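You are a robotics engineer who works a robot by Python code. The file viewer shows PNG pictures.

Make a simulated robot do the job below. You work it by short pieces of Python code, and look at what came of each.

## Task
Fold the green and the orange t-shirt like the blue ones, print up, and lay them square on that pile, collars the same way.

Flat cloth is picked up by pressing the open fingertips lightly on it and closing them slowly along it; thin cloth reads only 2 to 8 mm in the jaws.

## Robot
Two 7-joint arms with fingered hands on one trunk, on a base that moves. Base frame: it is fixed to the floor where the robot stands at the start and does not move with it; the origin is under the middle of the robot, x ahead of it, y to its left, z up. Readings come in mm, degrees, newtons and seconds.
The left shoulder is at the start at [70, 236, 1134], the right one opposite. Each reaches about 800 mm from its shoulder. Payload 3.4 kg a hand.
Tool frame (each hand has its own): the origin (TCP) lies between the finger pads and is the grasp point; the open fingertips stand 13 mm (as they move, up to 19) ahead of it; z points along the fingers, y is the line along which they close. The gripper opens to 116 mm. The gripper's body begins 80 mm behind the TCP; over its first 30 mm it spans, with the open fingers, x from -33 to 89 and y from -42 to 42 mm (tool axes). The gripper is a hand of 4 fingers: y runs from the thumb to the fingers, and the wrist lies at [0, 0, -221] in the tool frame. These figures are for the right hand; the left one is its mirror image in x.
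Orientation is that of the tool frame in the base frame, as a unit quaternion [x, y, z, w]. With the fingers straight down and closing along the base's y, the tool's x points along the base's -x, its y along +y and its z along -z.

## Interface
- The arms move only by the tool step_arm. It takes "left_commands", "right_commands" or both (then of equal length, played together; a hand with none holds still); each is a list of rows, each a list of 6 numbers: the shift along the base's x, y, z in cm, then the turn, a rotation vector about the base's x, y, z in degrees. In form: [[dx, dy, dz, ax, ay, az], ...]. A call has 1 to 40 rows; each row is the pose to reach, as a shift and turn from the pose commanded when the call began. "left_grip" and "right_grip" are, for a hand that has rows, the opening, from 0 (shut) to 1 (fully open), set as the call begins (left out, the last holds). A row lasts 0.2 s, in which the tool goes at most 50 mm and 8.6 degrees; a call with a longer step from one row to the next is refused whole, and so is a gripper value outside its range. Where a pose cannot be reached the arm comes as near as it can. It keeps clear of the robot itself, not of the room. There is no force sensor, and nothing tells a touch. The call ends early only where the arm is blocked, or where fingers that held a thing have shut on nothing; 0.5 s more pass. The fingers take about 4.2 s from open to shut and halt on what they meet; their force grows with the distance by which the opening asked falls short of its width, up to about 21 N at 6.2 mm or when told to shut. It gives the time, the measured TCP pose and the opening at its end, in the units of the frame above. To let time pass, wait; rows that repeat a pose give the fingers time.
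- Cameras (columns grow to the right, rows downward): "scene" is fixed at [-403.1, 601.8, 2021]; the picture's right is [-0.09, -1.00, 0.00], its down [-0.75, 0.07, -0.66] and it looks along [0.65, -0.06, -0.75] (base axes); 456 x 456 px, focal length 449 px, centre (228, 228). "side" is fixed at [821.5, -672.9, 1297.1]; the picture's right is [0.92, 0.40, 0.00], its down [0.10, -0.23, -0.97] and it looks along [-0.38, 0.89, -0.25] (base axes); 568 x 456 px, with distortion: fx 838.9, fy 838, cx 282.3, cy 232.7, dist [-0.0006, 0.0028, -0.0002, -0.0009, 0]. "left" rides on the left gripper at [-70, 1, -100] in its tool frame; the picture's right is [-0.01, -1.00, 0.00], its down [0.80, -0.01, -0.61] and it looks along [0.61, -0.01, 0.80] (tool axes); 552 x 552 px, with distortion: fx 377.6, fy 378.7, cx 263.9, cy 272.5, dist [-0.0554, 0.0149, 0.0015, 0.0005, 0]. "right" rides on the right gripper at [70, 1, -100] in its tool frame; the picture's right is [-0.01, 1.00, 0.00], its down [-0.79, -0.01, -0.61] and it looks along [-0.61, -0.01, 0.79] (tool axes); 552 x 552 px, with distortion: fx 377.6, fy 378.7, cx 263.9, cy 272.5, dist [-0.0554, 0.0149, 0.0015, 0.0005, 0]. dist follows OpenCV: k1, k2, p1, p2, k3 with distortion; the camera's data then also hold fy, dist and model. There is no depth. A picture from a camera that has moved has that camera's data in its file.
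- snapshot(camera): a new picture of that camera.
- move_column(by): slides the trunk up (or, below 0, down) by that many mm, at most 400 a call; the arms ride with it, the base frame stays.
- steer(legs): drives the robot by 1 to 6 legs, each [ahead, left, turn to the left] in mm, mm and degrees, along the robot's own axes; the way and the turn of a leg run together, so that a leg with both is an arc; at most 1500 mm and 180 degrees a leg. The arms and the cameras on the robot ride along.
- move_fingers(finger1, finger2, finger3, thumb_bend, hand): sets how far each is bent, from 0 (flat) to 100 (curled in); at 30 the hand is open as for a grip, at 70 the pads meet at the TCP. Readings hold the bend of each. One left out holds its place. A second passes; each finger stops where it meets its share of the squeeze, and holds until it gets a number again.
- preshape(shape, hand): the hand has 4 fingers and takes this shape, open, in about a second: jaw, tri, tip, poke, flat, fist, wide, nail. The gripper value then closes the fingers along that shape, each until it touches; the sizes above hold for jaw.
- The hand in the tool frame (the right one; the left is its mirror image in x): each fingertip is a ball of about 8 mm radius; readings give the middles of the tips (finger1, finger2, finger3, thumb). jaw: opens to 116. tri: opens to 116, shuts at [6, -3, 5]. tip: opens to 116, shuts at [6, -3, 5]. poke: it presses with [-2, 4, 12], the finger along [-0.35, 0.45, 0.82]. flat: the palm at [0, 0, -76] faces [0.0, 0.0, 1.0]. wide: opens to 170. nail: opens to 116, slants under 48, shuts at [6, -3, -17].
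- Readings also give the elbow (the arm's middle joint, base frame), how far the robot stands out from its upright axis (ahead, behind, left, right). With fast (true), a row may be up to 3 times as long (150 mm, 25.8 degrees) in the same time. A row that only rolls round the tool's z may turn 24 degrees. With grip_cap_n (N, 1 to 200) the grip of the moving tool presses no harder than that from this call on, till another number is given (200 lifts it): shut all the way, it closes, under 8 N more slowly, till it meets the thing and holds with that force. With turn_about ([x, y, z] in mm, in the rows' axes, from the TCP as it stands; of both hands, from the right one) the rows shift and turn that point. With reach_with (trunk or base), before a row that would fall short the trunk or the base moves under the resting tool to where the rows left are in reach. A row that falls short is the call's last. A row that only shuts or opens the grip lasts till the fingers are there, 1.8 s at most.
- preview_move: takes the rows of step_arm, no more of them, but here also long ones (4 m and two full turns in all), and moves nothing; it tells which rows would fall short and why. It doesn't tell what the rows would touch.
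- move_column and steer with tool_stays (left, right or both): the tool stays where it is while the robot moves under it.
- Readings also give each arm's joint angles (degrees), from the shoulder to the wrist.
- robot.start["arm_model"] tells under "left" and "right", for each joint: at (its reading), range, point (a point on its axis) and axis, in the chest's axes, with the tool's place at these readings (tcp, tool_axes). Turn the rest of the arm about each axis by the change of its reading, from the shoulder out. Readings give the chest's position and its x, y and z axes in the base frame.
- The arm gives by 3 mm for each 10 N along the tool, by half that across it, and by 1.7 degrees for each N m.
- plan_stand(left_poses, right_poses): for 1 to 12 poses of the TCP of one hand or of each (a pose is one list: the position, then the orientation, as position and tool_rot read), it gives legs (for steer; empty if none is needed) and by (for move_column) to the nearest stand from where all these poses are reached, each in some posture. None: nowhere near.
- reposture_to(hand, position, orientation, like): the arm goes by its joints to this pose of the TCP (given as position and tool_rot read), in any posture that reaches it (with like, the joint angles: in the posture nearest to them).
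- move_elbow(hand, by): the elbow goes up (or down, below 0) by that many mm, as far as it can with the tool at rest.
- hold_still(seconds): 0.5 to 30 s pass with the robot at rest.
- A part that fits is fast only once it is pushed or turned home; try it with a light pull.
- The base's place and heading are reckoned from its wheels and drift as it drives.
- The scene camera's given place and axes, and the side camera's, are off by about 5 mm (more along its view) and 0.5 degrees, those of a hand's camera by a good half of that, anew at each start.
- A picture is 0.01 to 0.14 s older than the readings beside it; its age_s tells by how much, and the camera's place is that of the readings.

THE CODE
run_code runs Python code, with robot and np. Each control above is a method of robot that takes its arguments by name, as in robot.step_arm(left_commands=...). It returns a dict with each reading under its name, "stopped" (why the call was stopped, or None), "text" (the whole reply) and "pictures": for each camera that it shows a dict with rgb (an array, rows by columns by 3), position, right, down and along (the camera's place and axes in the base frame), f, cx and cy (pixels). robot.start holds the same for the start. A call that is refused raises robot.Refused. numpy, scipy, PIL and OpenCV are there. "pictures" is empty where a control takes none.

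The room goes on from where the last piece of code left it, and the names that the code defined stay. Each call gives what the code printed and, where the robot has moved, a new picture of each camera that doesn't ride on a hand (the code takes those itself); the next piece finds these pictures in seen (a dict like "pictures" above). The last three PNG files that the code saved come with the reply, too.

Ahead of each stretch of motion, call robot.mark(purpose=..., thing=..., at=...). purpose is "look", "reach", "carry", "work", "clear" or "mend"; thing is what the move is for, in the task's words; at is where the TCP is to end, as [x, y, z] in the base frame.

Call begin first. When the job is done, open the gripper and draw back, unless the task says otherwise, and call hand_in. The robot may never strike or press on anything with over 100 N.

Request:
begin()

```text
The code runs in /workdir/runs/start0.
clock: 0.0
left_position: [404.4, 425.2, 1010.9]
left_tool_rot: [0.0, 1.0, 0.0, -0.001]
left_finger_gap: 115.8
left_shape: jaw
left_bend: [30.0, 30.0, 30.0, 30.0]
left_fingertips: [[-18.9, 66.0, 4.7], [19.3, 65.7, 5.3], [19.0, -66.2, 4.9], [-18.8, -66.4, 5.1]]
left_joint angles: [-4.9, 108.3, 11.0, 105.9, -70.9, 90.4, -71.5]
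left_elbow: [106.0, 494.0, 1222.0]
right_position: [282.3, 40.9, 1027.1]
right_tool_rot: [0.0, 1.0, -0.001, -0.001]
right_finger_gap: 115.8
right_shape: jaw
right_bend: [30.0, 30.0, 30.0, 30.0]
right_fingertips: [[18.6, 65.7, 5.0], [-19.3, 66.0, 5.3], [-18.9, -66.9, 4.9], [18.9, -65.4, 5.3]]
right_joint angles: [109.4, 11.2, -82.9, 113.5, 111.8, -92.0, 13.9]
right_elbow: [327.0, -261.0, 1228.0]
trunk travel left (down, up): [-640.0, 300.0]
robot x, y, heading: [1.4, 3.3, -0.1]
stands out: [500.0, 260.0, 560.0, 320.0]
chest position: [2.4, 1.8, 1133.5]
chest axes: [[1.0, 0.0, -0.0021], [0.0, 1.0, -0.0016], [0.0021, 0.0016, 1.0]]
at 0 s; pictures: scene, side
```

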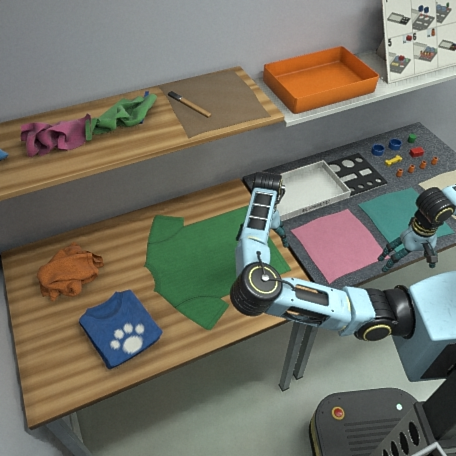

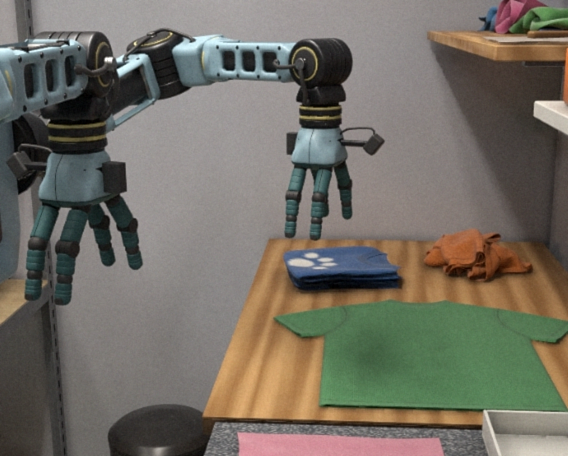

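```python
import numpy as np, cv2, json
from PIL import Image
print(robot.start.keys())
print({k:(v if k!='pictures' else None) for k,v in robot.start.items() if k not in('text',)})
P=robot.start['pictures']
for k,v in P.items():
    print(k,{a:b for a,b in v.items() if a!='rgb'})
def save(name,rgb,s=2,crop=None):
    im=Image.fromarray(np.asarray(rgb).astype(np.uint8))
    if crop: im=im.crop(crop)
    im=im.resize((int(im.width*s),int(im.height*s)),Image.BICUBIC)
    im.save(name)
save('scene0.png',P['scene']['rgb'],3,(0,150,340,456))
save('side0.png',P['side']['rgb'],3,(190,200,568,456))
l=robot.snapshot(camera='left')
print(l.keys(), l['text'])
save('left0.png',l['pictures']['left']['rgb'],2)
```

```text
dict_keys(['stopped', 'text', 'clock', 'left_position', 'left_tool_rot', 'left_finger_gap', 'left_shape', 'left_bend', 'left_fingertips', 'left_joint angles', 'left_elbow', 'right_position', 'right_tool_rot', 'right_finger_gap', 'right_shape', 'right_bend', 'right_fingertips', 'right_joint angles', 'right_elbow', 'trunk travel left (down, up)', 'robot x, y, heading', 'stands out', 'chest position', 'chest axes', 'pictures', 'arm_model'])
{'stopped': None, 'clock': 0.0, 'left_position': [404.4, 425.2, 1010.9], 'left_tool_rot': [0.0, 1.0, 0.0, -0.001], 'left_finger_gap': 115.8, 'left_shape': 'jaw', 'left_bend': [30.0, 30.0, 30.0, 30.0], 'left_fingertips': [[-18.9, 66.0, 4.7], [19.3, 65.7, 5.3], [19.0, -66.2, 4.9], [-18.8, -66.4, 5.1]], 'left_joint angles': [-4.9, 108.3, 11.0, 105.9, -70.9, 90.4, -71.5], 'left_elbow': [106.0, 494.0, 1222.0], 'right_position': [282.3, 40.9, 1027.1], 'right_tool_rot': [0.0, 1.0, -0.001, -0.001], 'right_finger_gap': 115.8, 'right_shape': 'jaw', 'right_bend': [30.0, 30.0, 30.0, 30.0], 'right_fingertips': [[18.6, 65.7, 5.0], [-19.3, 66.0, 5.3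], [-18.9, -66.9, 4.9], [18.9, -65.4, 5.3]], 'right_joint angles': [109.4, 11.2, -82.9, 113.5, 111.8, -92.0, 13.9], 'right_elbow': [327.0, -261.0, 1228.0], 'trunk travel left (down, up)': [-640.0, 300.0], 'robot x, y, heading': [1.4, 3.3, -0.1], 'stands out': [500.0, 260.0, 560.0, 320.0], 'chest position': [2.4, 1.8, 1133.5], 'chest axes': [[1.0, 0.0, -0.0021], [0.0, 1.0, -0.0016], [0.0021, 0.0016, 1.0]], 'pictures': None, 'arm_model': {'left': {'at': [-4.86, 108.35, 11.01, 105.89, -70.93, 90.42, -71.47], 'range': [[-66.0, 170.0], [-23.0, 147.0], [-147.0, 147.0], [2.0, 144.0], [-164.0, 164.0], [-115.0, 115.0], [-172.0, 172.0]], 'point': [[67.6, 167.4, 0.5], [67.6, 234.3, 0.6], [69.7, 312.1, 26.5], [103.2, 492.0, 89.7], [203.8, 486.8, 100.1], [399.5, 421.2, 102.0], [399.6, 421.4, 47.0]], 'axis': [[0.0, -1.0, -0.0016], [0.9966, 0.0001, -0.0826], [-0.026, -0.9487, -0.3152], [0.1133, 0.3105, -0.9438], [-0.9481, 0.3177, -0.0093], [0.3177, 0.9482, 0.0039], [-0.0031, -0.0031, 1.0]], 'slides': [False, False, False, False, False, False, False], 'tcp': [400.1, 421.9, -119.4], 'tool_axes': [[-1.0, -0.0001, -0.0031], [-0.0001, 1.0, 0.0031], [0.0031, 0.0031, -1.0]]}, 'right': {'at': [109.43, 11.16, -82.92, 113.5, 111.78, -92.04, 13.95], 'range': [[-66.0, 170.0], [-23.0, 147.0], [-147.0, 147.0], [2.0, 144.0], [-164.0, 164.0], [-115.0, 115.0], [-172.0, 172.0]], 'point': [[67.6, -171.0, 0.0], [67.6, -237.9, -0.2], [143.5, -253.9, 26.8], [324.5, -263.1, 94.8], [327.0, -162.9, 109.0], [277.4, 37.3, 116.4], [277.5, 37.4, 61.4]], 'axis': [[0.0, -1.0, -0.0016], [0.3346, 0.0015, -0.9423], [0.9245, -0.1942, 0.328], [-0.3546, -0.1224, 0.927], [-0.2404, 0.97, 0.0361], [0.9707, 0.2405, 0.0028], [0.0026, 0.0012, -1.0]], 'slides': [False, False, False, False, False, False, False], 'tcp': [278.0, 37.6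, -105.0], 'tool_axes': [[-1.0, 0.0006, -0.0026], [0.0006, 1.0, 0.0012], [0.0026, 0.0012, -1.0]]}}}
scene {'position': array([-403.1,  601.8, 2021. ]), 'right': array([-0.088 , -0.9961,  0.    ]), 'down': array([-0.7513,  0.0663, -0.6566]), 'along': array([ 0.6541, -0.0578, -0.7542]), 'f': 448.9, 'cx': 228.0, 'cy': 228.0, 'age_s': 0.068}
right {'position': array([ 213.7,   41.5, 1126.4]), 'right': array([ 0.0101,  1.    , -0.0017]), 'down': array([ 0.7957, -0.0069,  0.6057]), 'along': array([ 0.6056, -0.0075, -0.7958]), 'f': 377.6, 'cx': 263.9, 'cy': 272.5, 'fy': 378.7, 'dist': array([-0.0554,  0.0149,  0.0015,  0.0005,  0.    ]), 'model': 'radial', 'age_s': 0.016}
left {'position': array([ 473.7,  425.4, 1111. ]), 'right': array([ 0.0087, -1.    , -0.    ]), 'down': array([-0.7942, -0.0068,  0.6077]), 'along': array([-0.6076, -0.0053, -0.7942]), 'f': 377.6, 'cx': 263.9, 'cy': 272.5, 'fy': 378.7, 'dist': array([-0.0554,  0.0149,  0.0015,  0.0005,  0.    ]), 'model': 'radial', 'age_s': 0.049}
side {'position': array([ 821.5, -672.9, 1297.1]), 'right': array([0.9178, 0.397 , 0.    ]), 'down': array([ 0.1008, -0.2331, -0.9672]), 'along': array([-0.384 ,  0.8877, -0.2539]), 'f': 838.9, 'cx': 282.3, 'cy': 232.7, 'fy': 838.0, 'dist': array([-0.0006,  0.0028, -0.0002, -0.0009,  0.    ]), 'model': 'radial', 'age_s': 0.072}
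dict_keys(['stopped', 'text', 'taken', 'pictures']) taken
at 0 s; pictures: scene0.png, side0.png, left0.png
```

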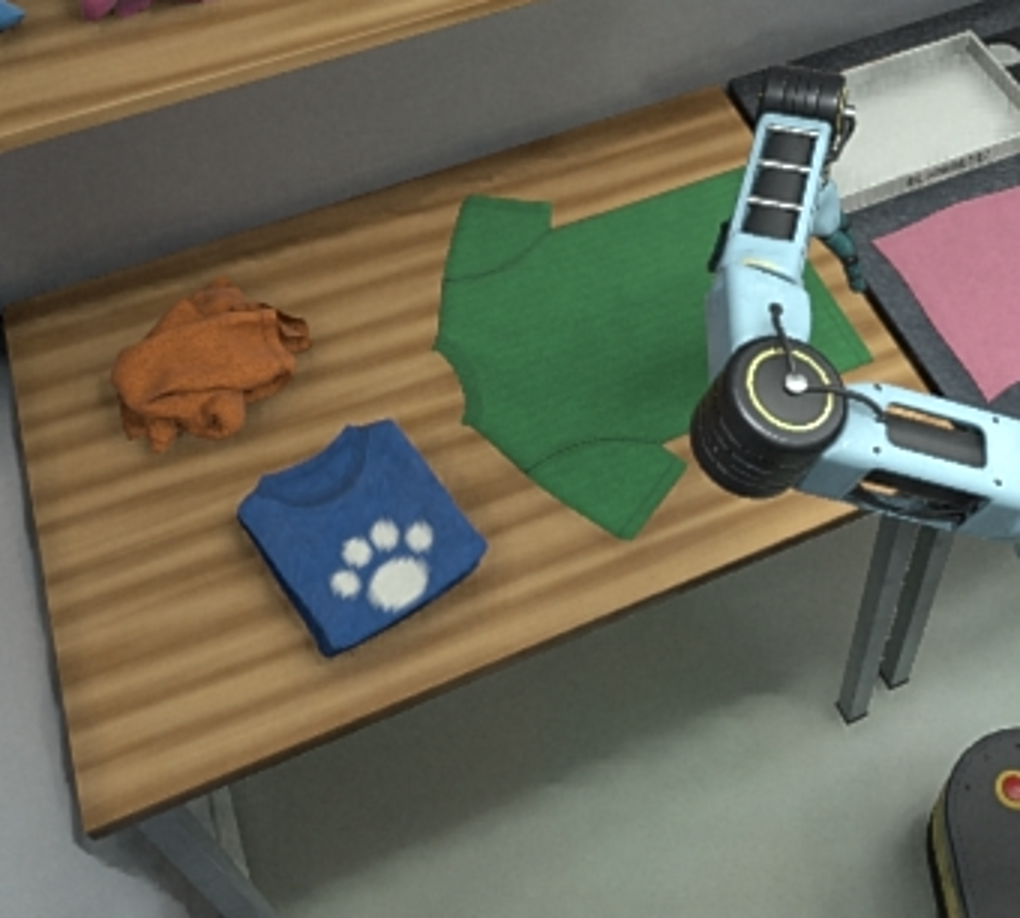

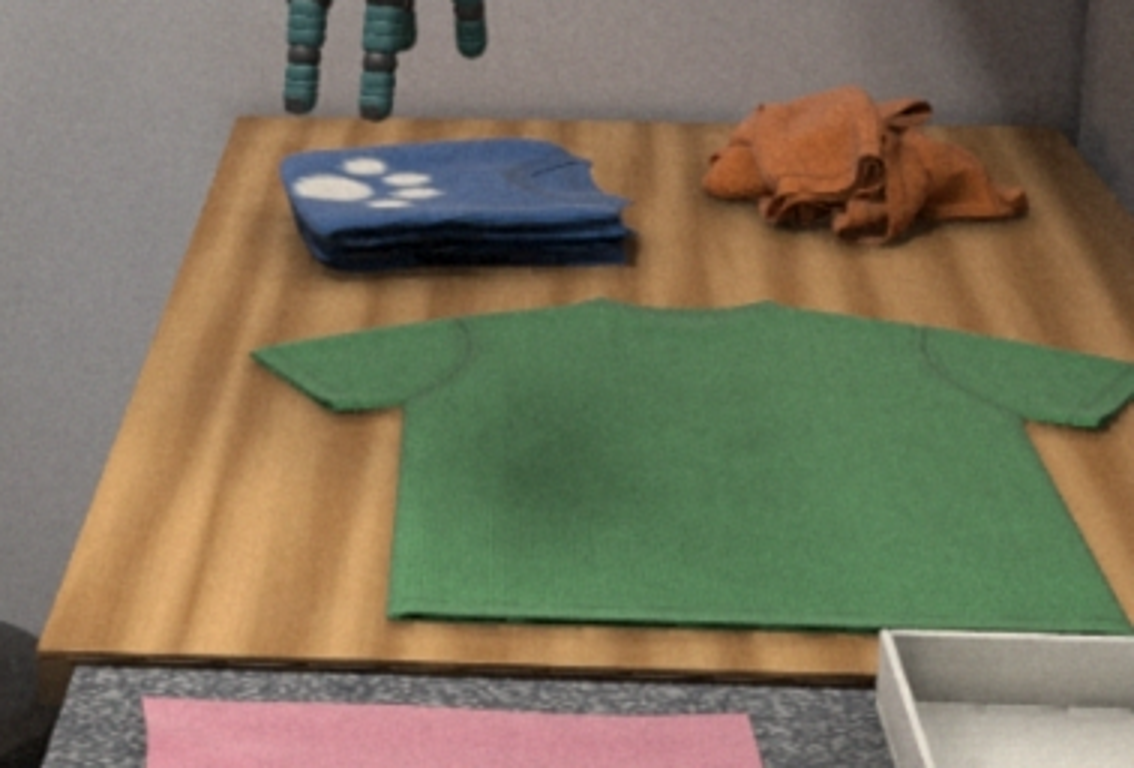

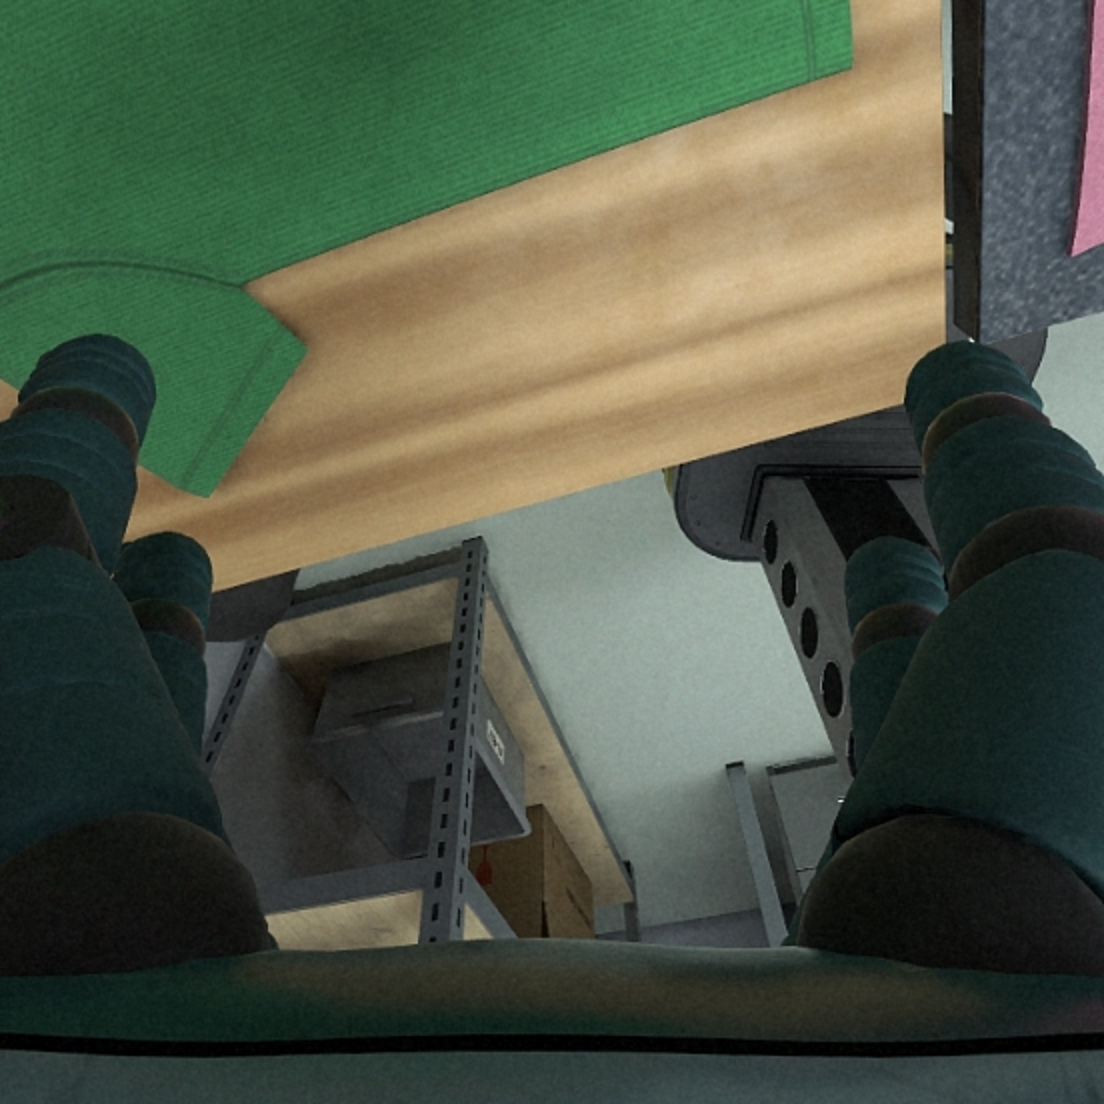

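```python
def Kd(c):
    K=np.array([[c['f'],0,c['cx']],[0,c.get('fy',c['f']),c['cy']],[0,0,1.]])
    d=np.array(c.get('dist',np.zeros(5)),float)
    return K,d
def ray(c,u,v):
    K,d=Kd(c)
    p=cv2.undistortPoints(np.array([[[u,v]]],float),K,d)[0,0]
    r=p[0]*np.array(c['right'])+p[1]*np.array(c['down'])+np.array(c['along'])
    return np.array(c['position'],float),r/np.linalg.norm(r)
def onz(c,u,v,z):
    o,r=ray(c,u,v); return o+r*(z-o[2])/r[2]
def proj(c,X):
    X=np.atleast_2d(np.array(X,float)); K,d=Kd(c)
    R=np.array([c['right'],c['down'],c['along']])
    Y=(X-np.array(c['position']))@R.T
    x=Y[:,0]/Y[:,2]; y=Y[:,1]/Y[:,2]; r2=x*x+y*y
    k=1+d[0]*r2+d[1]*r2*r2+d[4]*r2**3
    xd=x*k+2*d[2]*x*y+d[3]*(r2+2*x*x); yd=y*k+d[2]*(r2+2*y*y)+2*d[3]*x*y
    out=np.stack([K[0,0]*xd+K[0,2],K[1,1]*yd+K[1,2]],1)
    out[(Y[:,2]<=0)|(r2>3)]=-1e4
    return out
def tri(obs):
    A=np.zeros((3,3));b=np.zeros(3)
    for c,u,v in obs:
        o,r=ray(c,u,v); M=np.eye(3)-np.outer(r,r); A+=M;b+=M@o
    X=np.linalg.solve(A,b)
    return X.round(1),[ (proj(c,X)[0]-[u,v]).round(1) for c,u,v in obs]
sc=P['scene'];sd=P['side'];lf=l['pictures']['left']
S=lambda u,v:(sc,u/3-1/3,150+v/3-1/3)
D=lambda u,v:(sd,190+u/3-1/3,200+v/3-1/3)
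L=lambda u,v:(lf,u/2-.25,v/2-.25)
print('hem near corner',tri([S(873,359),D(388,616),L(853,68)]))
print('sleeve tip',tri([S(631,540),D(250,354),L(208,497)]))
print('sleeve low',tri([S(686,463),D(335,410),L(307,347)]))
print('collar',tri([S(467,424),D(601,298)]),tri([S(434,347),D(768,302)]))
print('table corner',tri([S(88,834),D(238,117)]))
print('table corner',tri([D(38,652),L(945,395)]))
print('far sleeve', tri([S(551,203),D(1098,427)]))
print('blue paw', tri([S(398,583),D(333,188)]),tri([S(345,583),D(365,166)]),tri([S(419,536),D(390,204)]))
r=robot.snapshot(camera='right')
save('right0.png',r['pictures']['right']['rgb'],2)
```

```text
hem near corner (array([455.3, 307.4, 786. ]), [array([2.1, 2.2]), array([ 2.3, -4.2]), array([-2.5, -8.4])])
sleeve tip (array([258.4, 593.4, 783.6]), [array([1.6, 1.8]), array([ 1.3, -2.5]), array([-2.5, -3.6])])
sleeve low (array([340.6, 528.2, 785.3]), [array([2.1, 2.2]), array([ 2.5, -2.6]), array([-4. , -3.4])])
collar (array([419.3, 766.1, 781.6]), [array([0.3, 0.4]), array([ 0.8, -0.6])]) (array([519.3, 802.8, 784. ]), [array([0.8, 1.7]), array([ 2.8, -2.1])])
table corner (array([  23.7, 1093.6,  774.1]), [array([0.2, 0.3]), array([ 0.4, -0.3])])
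table corner (array([316. , 220.6, 776.3]), [array([-2. , -1.3]), array([-0.3, -3.2])])
far sleeve (array([728.5, 666.4, 785.4]), [array([0.6, 1.4]), array([ 2.8, -2.2])])
blue paw (array([218.1, 823.7, 814.2]), [array([0.7, 1.2]), array([ 1.8, -1. ])]) (array([221.3, 874.3, 816.5]), [array([0.7, 1.3]), array([ 1.8, -1.1])]) (array([266.5, 805.2, 814.5]), [array([0.8, 1.3]), array([ 2. , -1.2])])
at 0 s; pictures: right0.png
```

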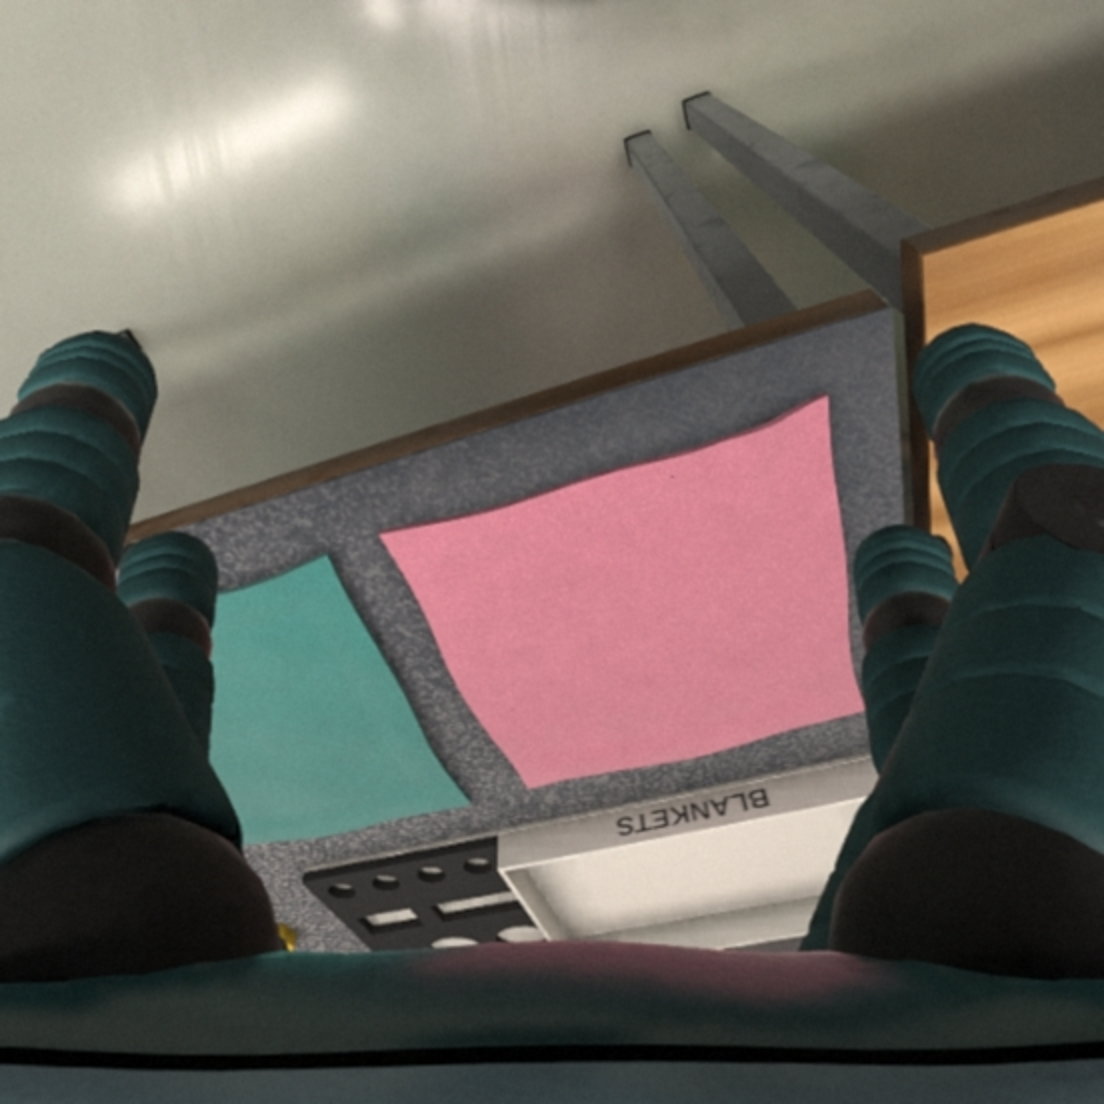

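```python
rt=r['pictures']['right']
R_=lambda u,v:(rt,u/2-.25,v/2-.25)
print('table corner',tri([L(945,395),R_(921,253)]),tri([D(38,652),R_(921,253)]))
print('pink',tri([D(143,698),R_(828,395),S(988,400)]),tri([L(1071,256),R_(828,395)]))
for n,p in dict(a=S(88,834),b=S(3,307),c=S(722,86)).items(): print(n,onz(*p,778))
print(onz(*D(38,652),778),onz(*D(238,117),778),onz(*D(1060,127),778))
def topview(c,z,x0=-50,x1=1000,y0=150,y1=1400,s=0.9,name='top.png',grid=100):
    # picture up = +x, right = -y
    W=int((y1-y0)*s);H=int((x1-x0)*s)
    uu,vv=np.meshgrid(np.arange(W),np.arange(H))
    X=np.stack([x1-vv/s,y1-uu/s,np.full(uu.shape,z,float)],-1).reshape(-1,3)
    p=proj(c,X).reshape(H,W,2).astype(np.float32)
    im=cv2.remap(np.asarray(c['rgb']).astype(np.uint8),p[...,0],p[...,1],cv2.INTER_CUBIC)
    if grid:
        for x in range(int(np.ceil(x0/grid))*grid,x1,grid):
            v=int((x1-x)*s); cv2.line(im,(0,v),(W,v),(255,255,255),1); cv2.putText(im,str(x),(2,v-2),0,.45,(255,255,0),1)
        for y in range(int(np.ceil(y0/grid))*grid,y1,grid):
            u=int((y1-y)*s); cv2.line(im,(u,0),(u,H),(255,255,255),1); cv2.putText(im,str(y),(u+2,12),0,.45,(255,255,0),1)
    Image.fromarray(im).save(name); return im
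topview(sc,779,name='top_scene.png'); topview(sd,779,name='top_side.png');
```

```text
table corner (array([313.3, 219.3, 777. ]), [array([ 0.3, -0.3]), array([ 0.3, -0.3])]) (array([316.1, 222.8, 772.4]), [array([-1. ,  0.7]), array([1.1, 1.3])])
pink (array([389.4, 192.8, 782.5]), [array([ 3.3, -1.1]), array([1.7, 6.6]), array([1.7, 3. ])]) (array([382.4, 189.2, 782.5]), [array([-0.4,  0.3]), array([-0.3,  0.3])])
a [  23.33904816 1092.78257105  778.        ]
b [ 633.90495865 1310.76538725  778.        ]
c [937.02234242 433.0954833  778.        ]
[321.69824602 215.54572186 778.        ] [  29.60735459 1078.25073439  778.        ] [ 630.44233391 1305.33748019  778.        ]
at 0 s; pictures: top_scene.png, top_side.png
```

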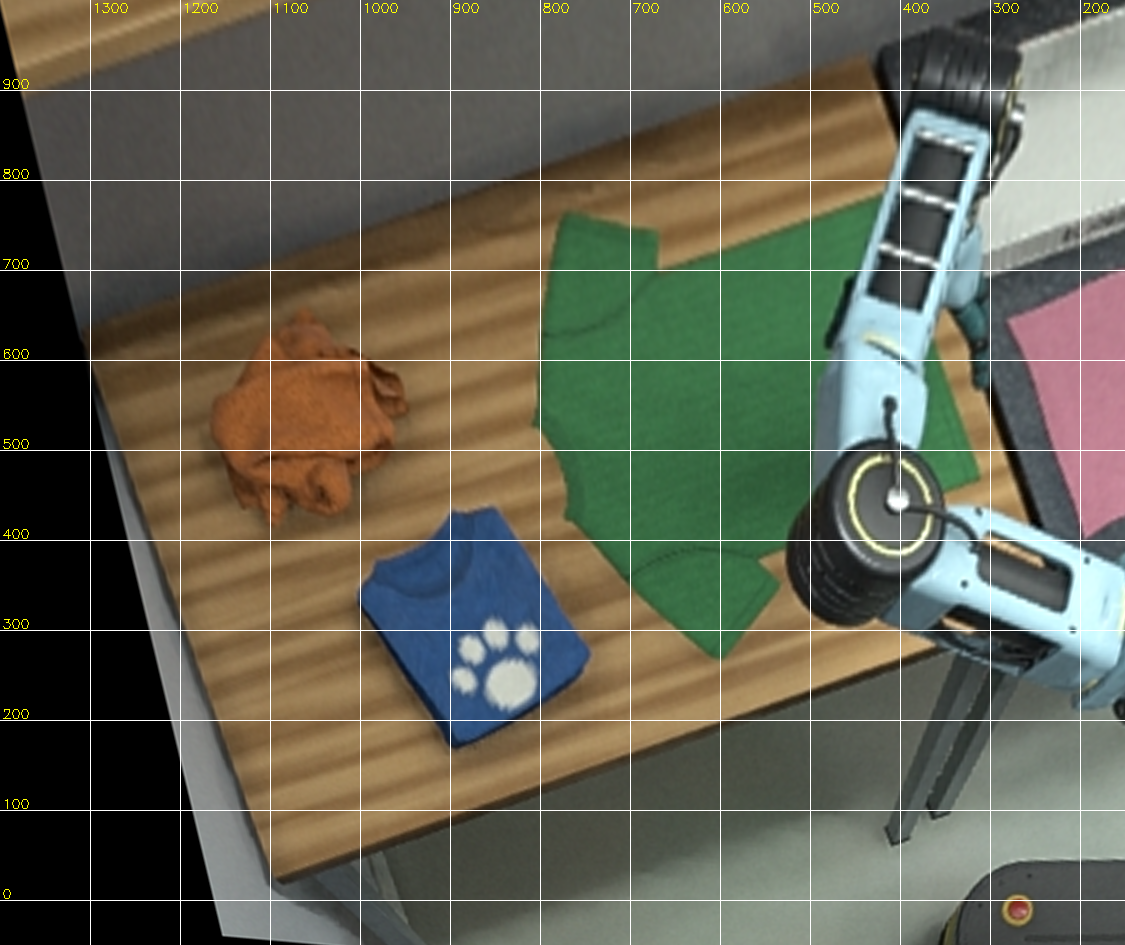

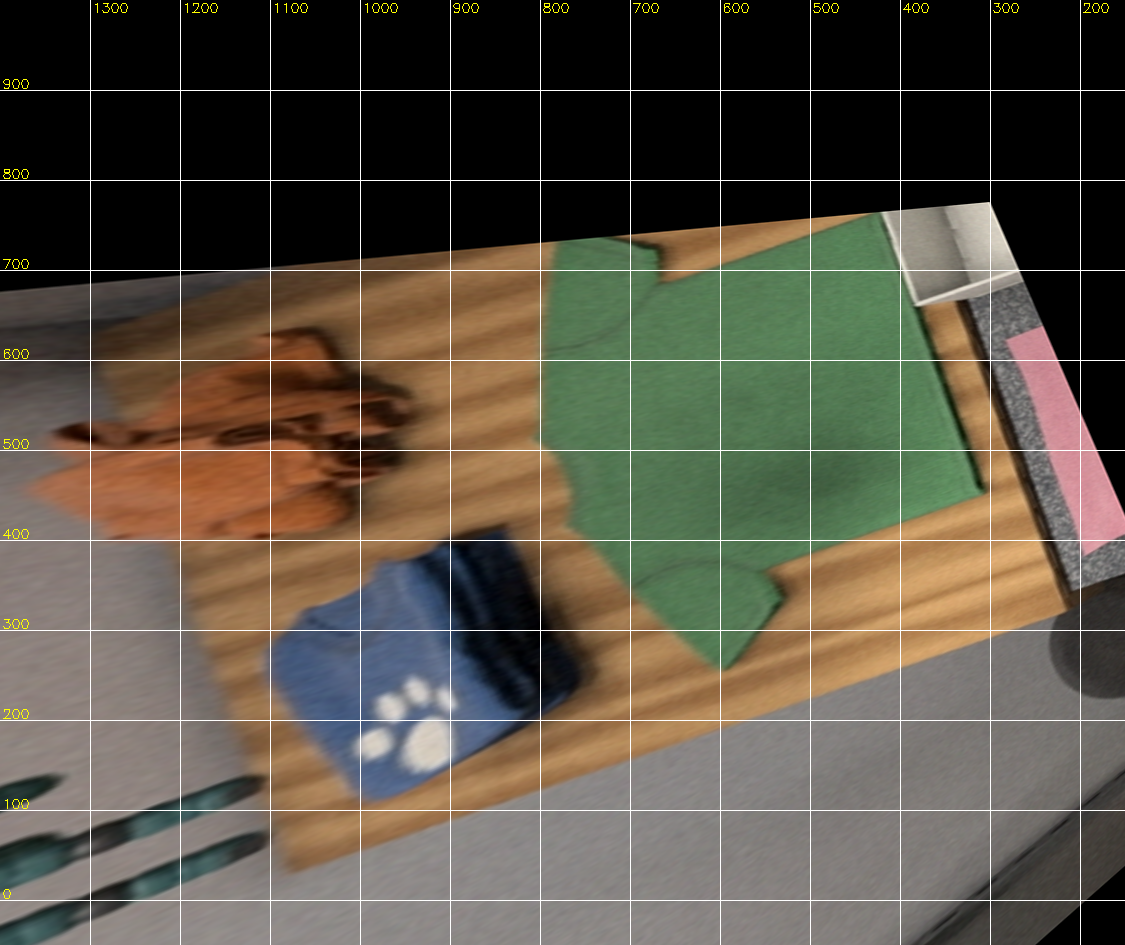

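```python
save('a.png',sc['rgb'],2.4)
save('b.png',sd['rgb'],2)
th=np.radians(18.7); O=np.array([315.,220.,0])
A_=np.array([np.cos(th),np.sin(th),0]);B_=np.array([-np.sin(th),np.cos(th),0]);Z_=np.array([0,0,1.])
def T(X): X=np.array(X,float)-O; return np.array([X@A_,X@B_,X@Z_]).T.round(1)
def W(a,b,z): return O+a*A_+b*B_+z*Z_
def ttop(c,z,a0=-100,a1=750,b0=-100,b1=1000,s=1.0,name='top.png',grid=100,Wf=None,ret=False):
    Wd=int((b1-b0)*s);H=int((a1-a0)*s)
    uu,vv=np.meshgrid(np.arange(Wd),np.arange(H))
    X=O+(a1-vv/s)[...,None]*A_+(b1-uu/s)[...,None]*B_+z*Z_
    p=proj(c,X.reshape(-1,3)).reshape(H,Wd,2).astype(np.float32)
    im=cv2.remap(np.asarray(c['rgb']).astype(np.uint8),p[...,0],p[...,1],cv2.INTER_CUBIC)
    raw=im.copy()
    if grid:
        ov=im.copy()
        for x in range(int(np.ceil(a0/grid))*grid,a1,grid):
            v=int((a1-x)*s); cv2.line(ov,(0,v),(Wd,v),(255,255,255),1)
        for y in range(int(np.ceil(b0/grid))*grid,b1,grid):
            u=int((b1-y)*s); cv2.line(ov,(u,0),(u,H),(255,255,255),1)
        im=cv2.addWeighted(im,.7,ov,.3,0)
        for x in range(int(np.ceil(a0/grid))*grid,a1,grid):
            v=int((a1-x)*s); cv2.putText(im,str(x),(2,v-2),0,.45,(255,255,0),1)
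        for y in range(int(np.ceil(b0/grid))*grid,b1,grid):
            u=int((b1-y)*s); cv2.putText(im,str(y),(u+2,12),0,.45,(255,255,0),1)
    if name: Image.fromarray(im).save(name)
    if ret: return raw
ttop(sc,815,0,400,420,820,2.5,'pile.png',50)
```

```text
at 0 s; pictures: a.png, b.png, pile.png
```

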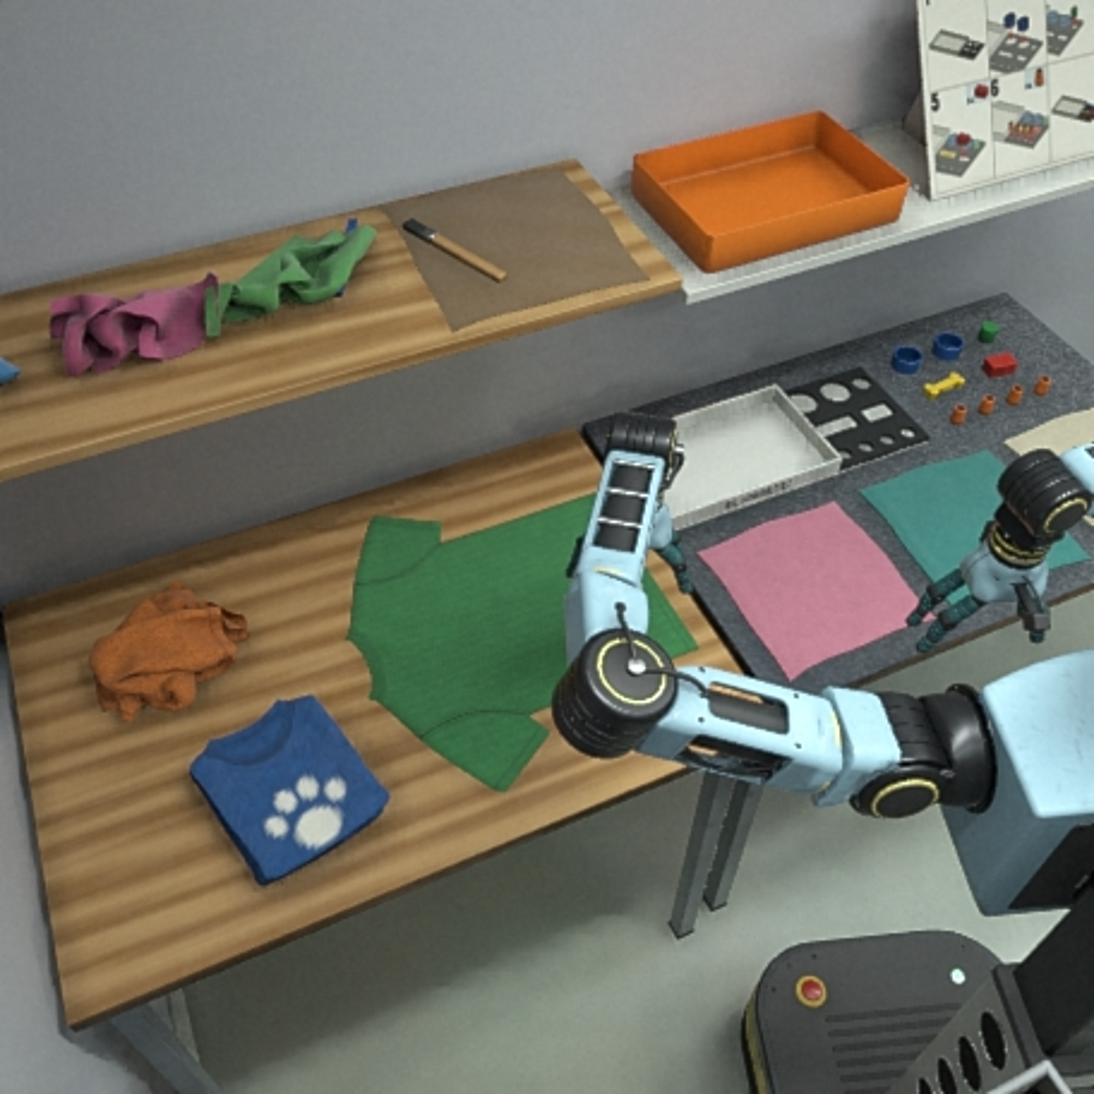

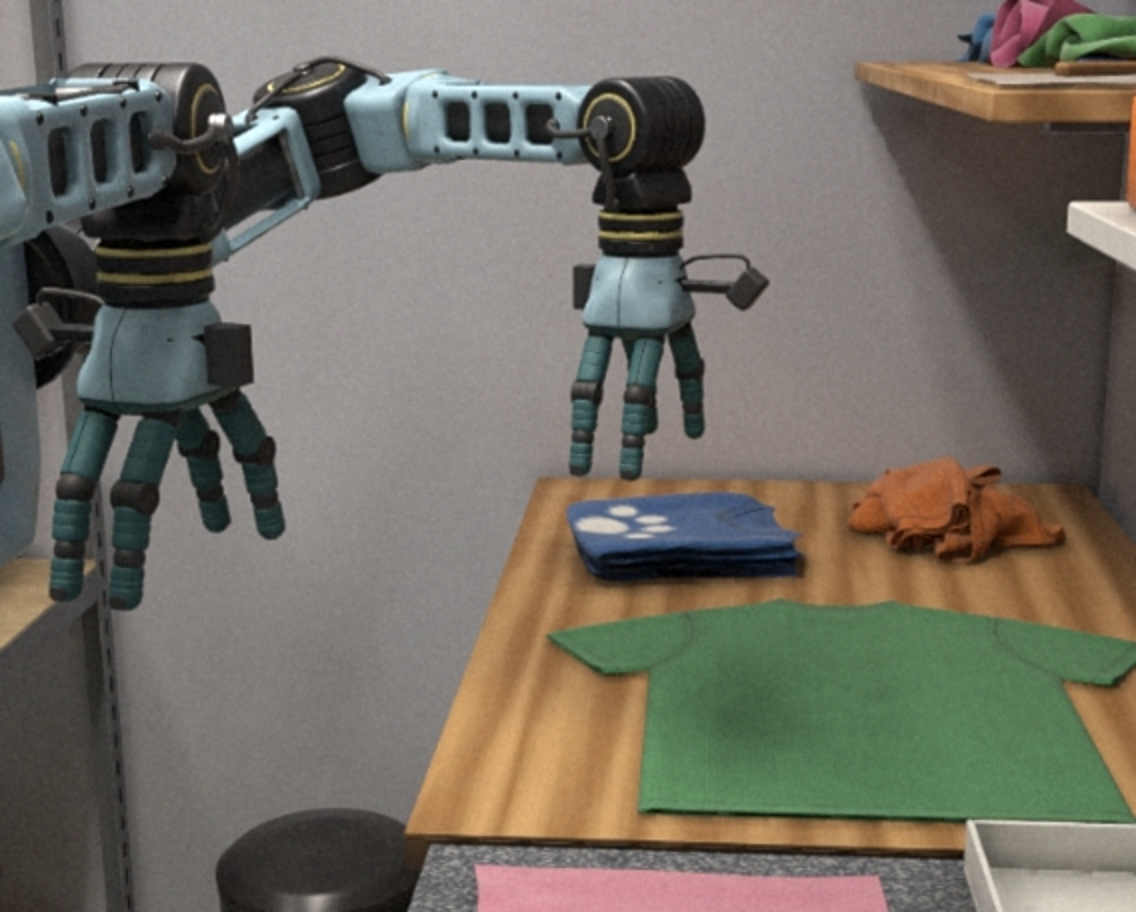

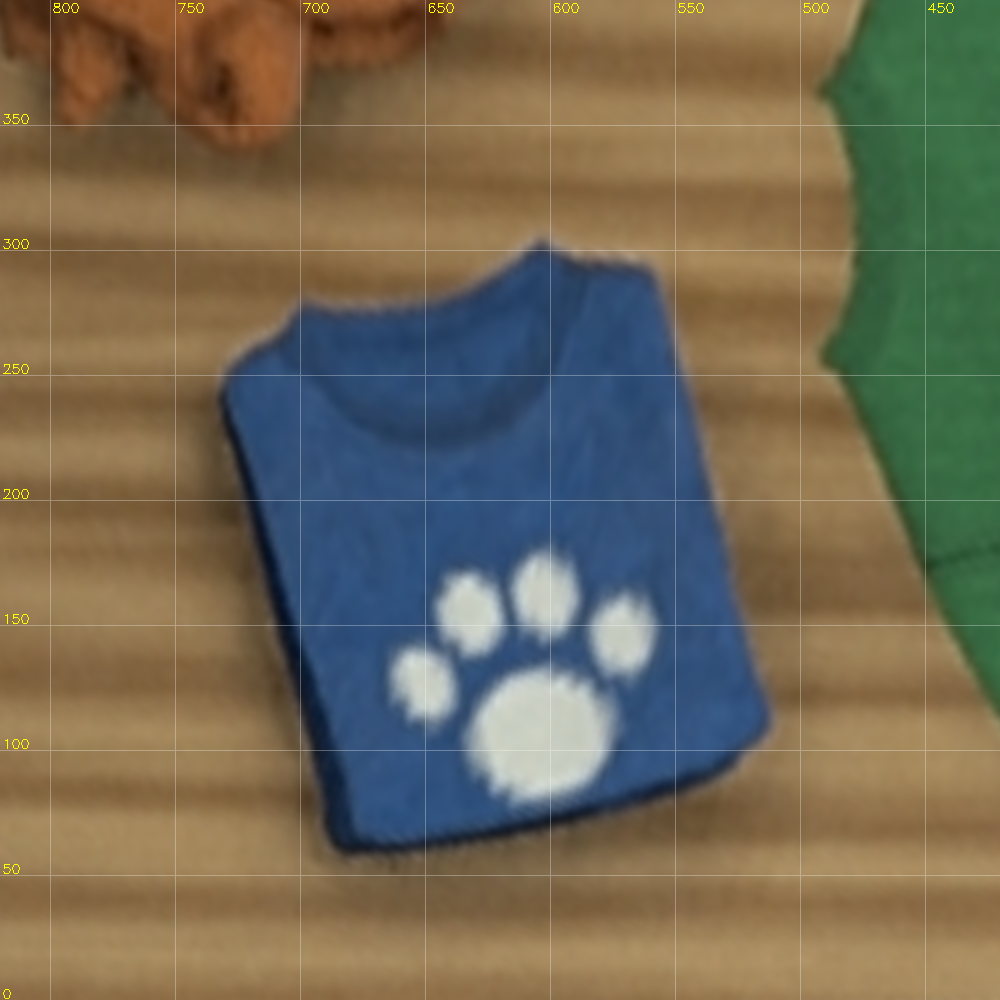

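```python
S2=lambda u,v:(sc,(u+.5)/2.4-.5,(v+.5)/2.4-.5)
D2=lambda u,v:(sd,(u+.5)/2-.5,(v+.5)/2-.5)
X,e=tri([S2(682,279),D2(994,94)]);print('shelf corner',T(X),e)
X,e=tri([S2(686,294),D2(1069,204)]);print('white shelf corner',T(X),e)
X,e=tri([S2(671,531),D2(967,821)]);print('tray corner',T(X),e)
print('shelf far', T(onz(*D2(856,66),1215)))
for z in (300,400,500): print('bin',z,T(onz(*D2(315,845),z)),T(onz(*D2(217,860),z)))
print('legs',T(onz(*S2(682,935),0)),T(onz(*S2(716,905),0)))
X,e=tri([S2(772,960),L(690,500)]);print('base',X,e)
for z in (150,200,250,300): print(z,onz(*S2(758,985),z).round(),onz(*S2(800,945),z).round(),onz(*S2(940,932),z).round(),onz(*S2(762,1090),z).round())
# chest
for x in (50,100,130): 
    o,rr=ray(*S2(941,812)); print('chest edge',(o+rr*(x-o[0])/rr[0]).round())
ttop(sc,779,-50,700,-50,970,1.0,'t1.png',50)
ttop(sd,779,-50,700,-50,970,1.0,'t2.png',50)
```

```text
shelf corner [ 364.1   11.5 1262.4] [array([0.2, 1.7]), array([ 2.7, -3.3])]
white shelf corner [ 405.2  -23.1 1203.1] [array([0.3, 1.9]), array([ 3.5, -3.9])]
tray corner [367.2 -18.2 807.5] [array([-0.2, -0.4]), array([-1. ,  0.6])]
shelf far [ 509.5 2685.8 1215. ]
bin 300 [-276.7  878.9  300. ] [-388.4  830.5  300. ]
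bin 400 [-229.6  689.6  400. ] [-330.1  646.1  400. ]
bin 500 [-182.4  500.4  500. ] [-271.7  461.7  500. ]
legs [60.4 42.2  0. ] [ 85.6 -45.8   0. ]
base [101.9 266.6 559.8] [array([-3.9,  0.8]), array([7.3, 0.9])]
150 [206. 189. 150.] [267. 101. 150.] [ 267. -149.  150.] [ 43. 218. 150.]
200 [189. 200. 200.] [249. 115. 200.] [ 250. -129.  200.] [ 31. 228. 200.]
250 [173. 211. 250.] [231. 128. 250.] [ 232. -109.  250.] [ 19. 239. 250.]
300 [157. 222. 300.] [213. 142. 300.] [214. -89. 300.] [  7. 249. 300.]
chest edge [  50.  183. 1074.]
chest edge [100. 136. 969.]
chest edge [130. 109. 907.]
at 0 s; pictures: t1.png, t2.png
```

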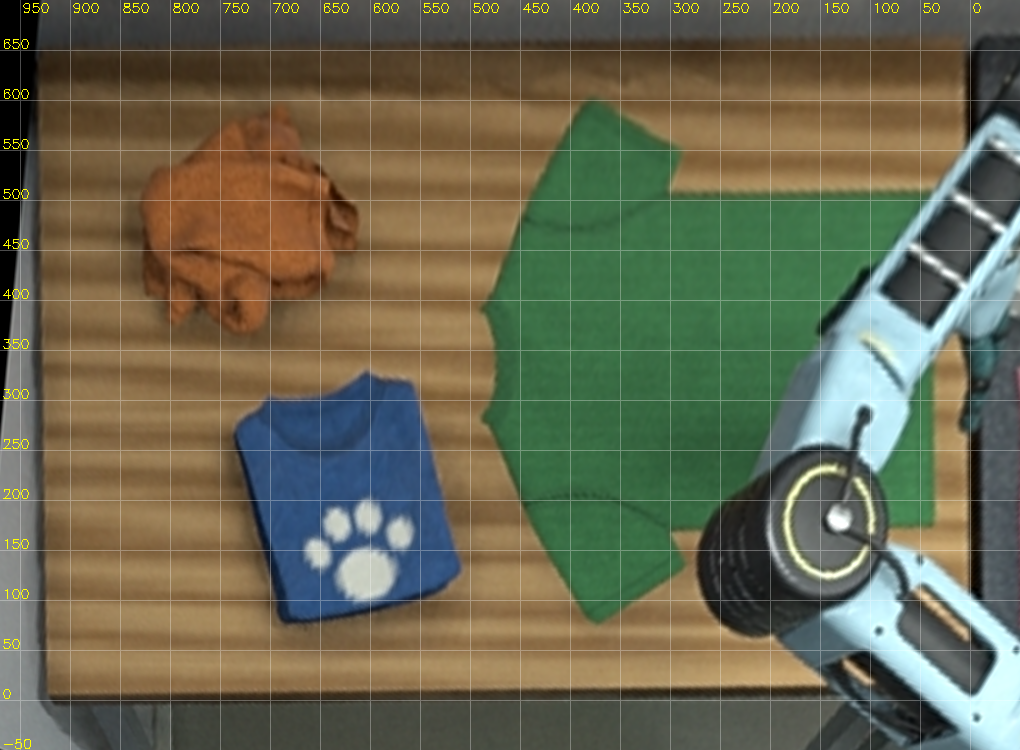

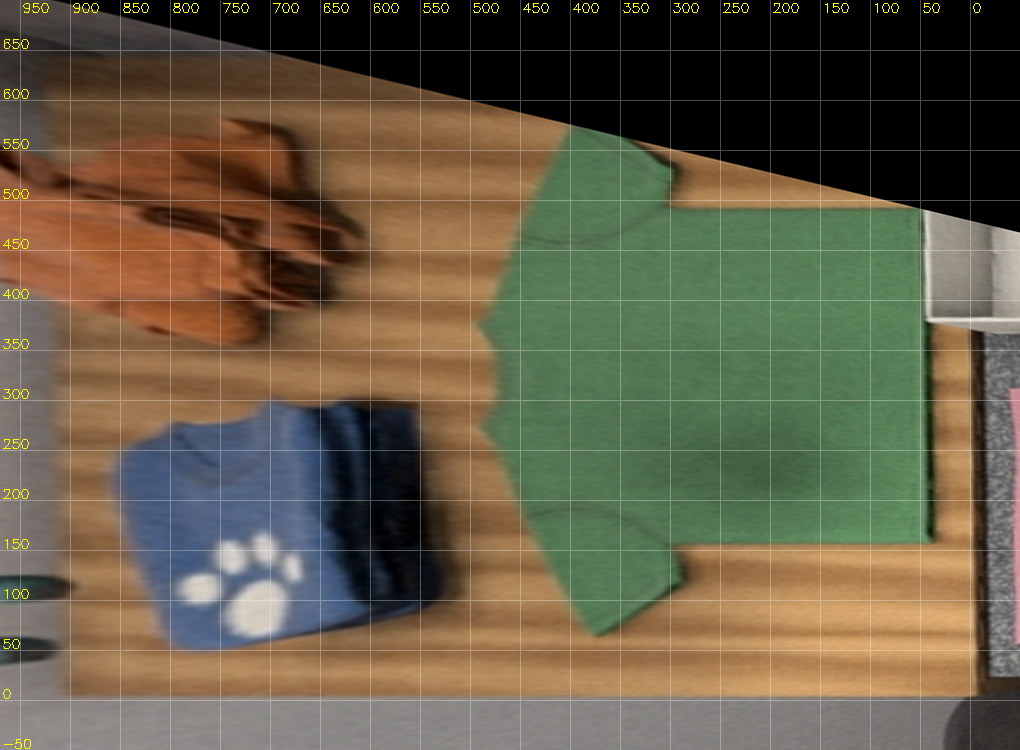

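```python
from scipy.spatial.transform import Rotation as Rot, Slerp
from scipy.optimize import least_squares
AM=robot.start['arm_model']
def fk(h,q,full=False):
    m=AM[h]; R=np.eye(3); t=np.zeros(3); pts=[]
    for i in range(7):
        p=np.array(m['point'][i]); ax=np.array(m['axis'][i]); ax=ax/np.linalg.norm(ax)
        pts.append(R@p+t)
        Ri=Rot.from_rotvec(ax*np.radians(q[i]-m['at'][i])).as_matrix()
        t=t+R@(p-Ri@p); R=R@Ri
    pos=R@np.array(m['tcp'])+t; Rt=R@np.array(m['tool_axes']).T
    return (pos,Rt,np.array(pts)) if full else (pos,Rt)
def ik(h,pos,Rt,q0=None,w=0.02):
    m=AM[h]; rg=np.array(m['range']); q0=np.array(m['at'] if q0 is None else q0,float)
    q0=np.clip(q0,rg[:,0]+2.1,rg[:,1]-2.1)
    def f(q):
        p,R=fk(h,q); return np.r_[p-pos,Rot.from_matrix(R@Rt.T).as_rotvec()*200,(q-q0)*w]
    s=least_squares(f,q0,bounds=(rg[:,0]+2,rg[:,1]-2))
    e=f(s.x); return s.x,np.linalg.norm(e[:6])
# tool orientation in table axes: yaw = direction of tool y (deg from +a, ccw); lean = wrist offset direction
def toolR(yaw,la=0,lb=0):
    y=np.array([np.cos(np.radians(yaw)),np.sin(np.radians(yaw)),0]); z=np.array([0,0,-1.]); R=np.stack([np.cross(y,z),y,z],1)
    return Rot.from_rotvec(np.radians([-lb,la,0])).as_matrix()@R   # la>0: wrist towards +a ; lb>0: wrist towards +b
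def chk(h,stand,p,Rt,q0=None):
    a,b,hd,zc=stand; Rz=Rot.from_euler('z',-hd,degrees=True).as_matrix()
    q,e=ik(h,Rz@(np.array(p,float)-[a,b,zc]),Rz@Rt,q0)
    pts=fk(h,q,True)[2]@Rz+[a,b,zc]
    return q.round(),round(e,1),pts[3].round()
qL0=[30,30,0,90,-60,60,18]; qR0=[30,30,0,90,110,-70,20]
for stand in [(-150,300,0,1133),(-130,340,0,1133),(-180,300,0,1100)]:
    print(stand)
    for h,p,Rt in [('left',(90,350,790),toolR(180)),('left',(400,350,810),toolR(180,30)),('left',(570,350,790),toolR(180,-10)),('left',(570,350,790),toolR(180,0)),
               ('right',(170,60,790),toolR(0)),('right',(320,60,800),toolR(0,30)),('right',(495,60,790),toolR(0)),
               ('left',(400,470,800),toolR(90)),('right',(260,470,800),toolR(90)),('left',(260,470,800),toolR(90)),('right',(400,470,800),toolR(90)),
               ('left',(80,670,830),toolR(194)),('right',(110,530,830),toolR(14)),('left',(480,720,800),toolR(180,-20))]:
        print(h,p,*chk(h,stand,p,Rt,qL0 if h=='left' else qR0))
```

```text
(-150, 300, 0, 1133)
left (90, 350, 790) [  28.   27.  -69.  134. -141.  113.   85.] 0.0 [ 47. 635. 913.]
left (400, 350, 810) [  75.  -12.  -60.   11. -114.  102.   23.] 37.5 [ 175.  455. 1079.]
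left (570, 350, 790) [  74.  -11.  -67.   11. -123.   60.   23.] 52.2 [ 175.  458. 1073.]
left (570, 350, 790) [  74.  -10.  -60.   11. -126.   66.   21.] 75.4 [ 177.  461. 1077.]
right (170, 60, 790) [  8.  58. -29. 134.  54. -99.  52.] 0.0 [ -36. -163.  982.]
right (320, 60, 800) [  62.   29.  -65.   58.   77. -113.   28.] 0.0 [ 147.  -46. 1025.]
right (495, 60, 790) [ 74.   5. -54.  12.  53. -80.   4.] 6.9 [ 187.   61. 1075.]
left (400, 470, 800) [  60.   27.  -63.   73. -119.   93.  -52.] 0.0 [ 145.  637. 1019.]
right (260, 470, 800) [ 70. -21. -88.  52.  70. -86. -16.] 0.4 [ 149.  187. 1052.]
left (260, 470, 800) [  43.   44.  -57.  113. -121.   99.  -33.] 0.0 [ 73. 709. 989.]
right (400, 470, 800) [ 76. -21. -90.  33.  77. -72. -35.] 49.6 [ 155.  187. 1073.]
left (80, 670, 830) [ 20. 121. -55. 142. -92.  48.  45.] 11.5 [-108.  780. 1255.]
right (110, 530, 830) [ 67. -21. -90.  80.  67. -89.  86.] 26.8 [ 143.  187. 1036.]
left (480, 720, 800) [  52.   42.  -40.   56. -125.   71.    2.] 0.0 [ 100.  705. 1018.]
(-130, 340, 0, 1133)
left (90, 350, 790) [  33.   19.  -77.  130. -140.  113.   93.] 0.0 [ 89. 639. 913.]
left (400, 350, 810) [  74.  -16.  -60.   11. -114.  102.   27.] 33.7 [ 189.  477. 1078.]
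left (570, 350, 790) [  74.  -15.  -67.   11. -125.   62.   27.] 47.8 [ 189.  480. 1073.]
left (570, 350, 790) [  75.  -14.  -67.   11. -120.   67.   25.] 70.5 [ 191.  484. 1077.]
right (170, 60, 790) [ -7.  71. -17. 137.  60. -89.  49.] 0.0 [ -47. -153. 1032.]
right (320, 60, 800) [  60.   37.  -64.   66.   79. -113.   27.] 0.0 [ 145.  -42. 1025.]
right (495, 60, 790) [ 68.  17. -52.  30.  53. -86.   7.] 0.1 [ 193.   44. 1048.]
left (400, 470, 800) [  60.   25.  -65.   77. -119.   94.  -45.] 0.0 [ 167.  667. 1014.]
right (260, 470, 800) [ 60. -10. -79.  72.  57. -95. -13.] 0.0 [ 170.  179. 1008.]
left (260, 470, 800) [  45.   40.  -62.  116. -122.  100.  -26.] 0.0 [106. 730. 983.]
right (400, 470, 800) [ 76. -21. -90.  31.  78. -77. -37.] 20.4 [ 175.  227. 1073.]
left (80, 670, 830) [ 14. 116. -49. 142. -90.  53.  49.] 37.1 [ -69.  829. 1236.]
right (110, 530, 830) [ 64. -21. -90.  85.  65. -97.  90.] 2.0 [ 158.  227. 1027.]
left (480, 720, 800) [  45.   44.  -38.   70. -128.   74.   11.] 0.0 [ 101.  753. 1003.]
(-180, 300, 0, 1100)
left (90, 350, 790) [  39.   27.  -68.  132. -129.  113.   88.] 0.0 [ 57. 635. 909.]
left (400, 350, 810) [  79.  -11.  -61.   11. -113.  102.   22.] 52.9 [ 149.  458. 1064.]
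left (570, 350, 790) [  77.  -11.  -59.   11. -130.   61.   22.] 68.2 [ 148.  460. 1054.]
left (570, 350, 790) [  78.  -10.  -61.   11. -124.   66.   20.] 91.4 [ 150.  464. 1058.]
right (170, 60, 790) [  18.   56.  -31.  130.   60. -104.   51.] 0.0 [ -37. -156.  950.]
right (320, 60, 800) [  72.   24.  -73.   46.   83. -113.   23.] 0.0 [ 139.  -22. 1027.]
right (495, 60, 790) [ 77.   5. -51.  11.  50. -80.   4.] 23.0 [ 160.   61. 1059.]
left (400, 470, 800) [  67.   23.  -63.   63. -117.   95.  -56.] 0.0 [ 133.  617. 1009.]
right (260, 470, 800) [ 78. -21. -90.  49.  78. -85. -20.] 6.0 [ 127.  187. 1048.]
left (260, 470, 800) [  49.   42.  -56.  108. -117.  102.  -36.] 0.0 [ 65. 699. 970.]
right (400, 470, 800) [ 80. -21. -90.  30.  81. -71. -38.] 60.2 [ 129.  187. 1058.]
left (80, 670, 830) [ 26. 121. -50. 142. -87.  57.  45.] 2.1 [-148.  780. 1218.]
right (110, 530, 830) [ 77. -21. -90.  77.  77. -86.  84.] 25.9 [ 127.  187. 1046.]
left (480, 720, 800) [  62.   37.  -45.   44. -124.   72.   -3.] 0.0 [ 102.  683. 1013.]
at 0 s; pictures: none, as the robot has not moved
```

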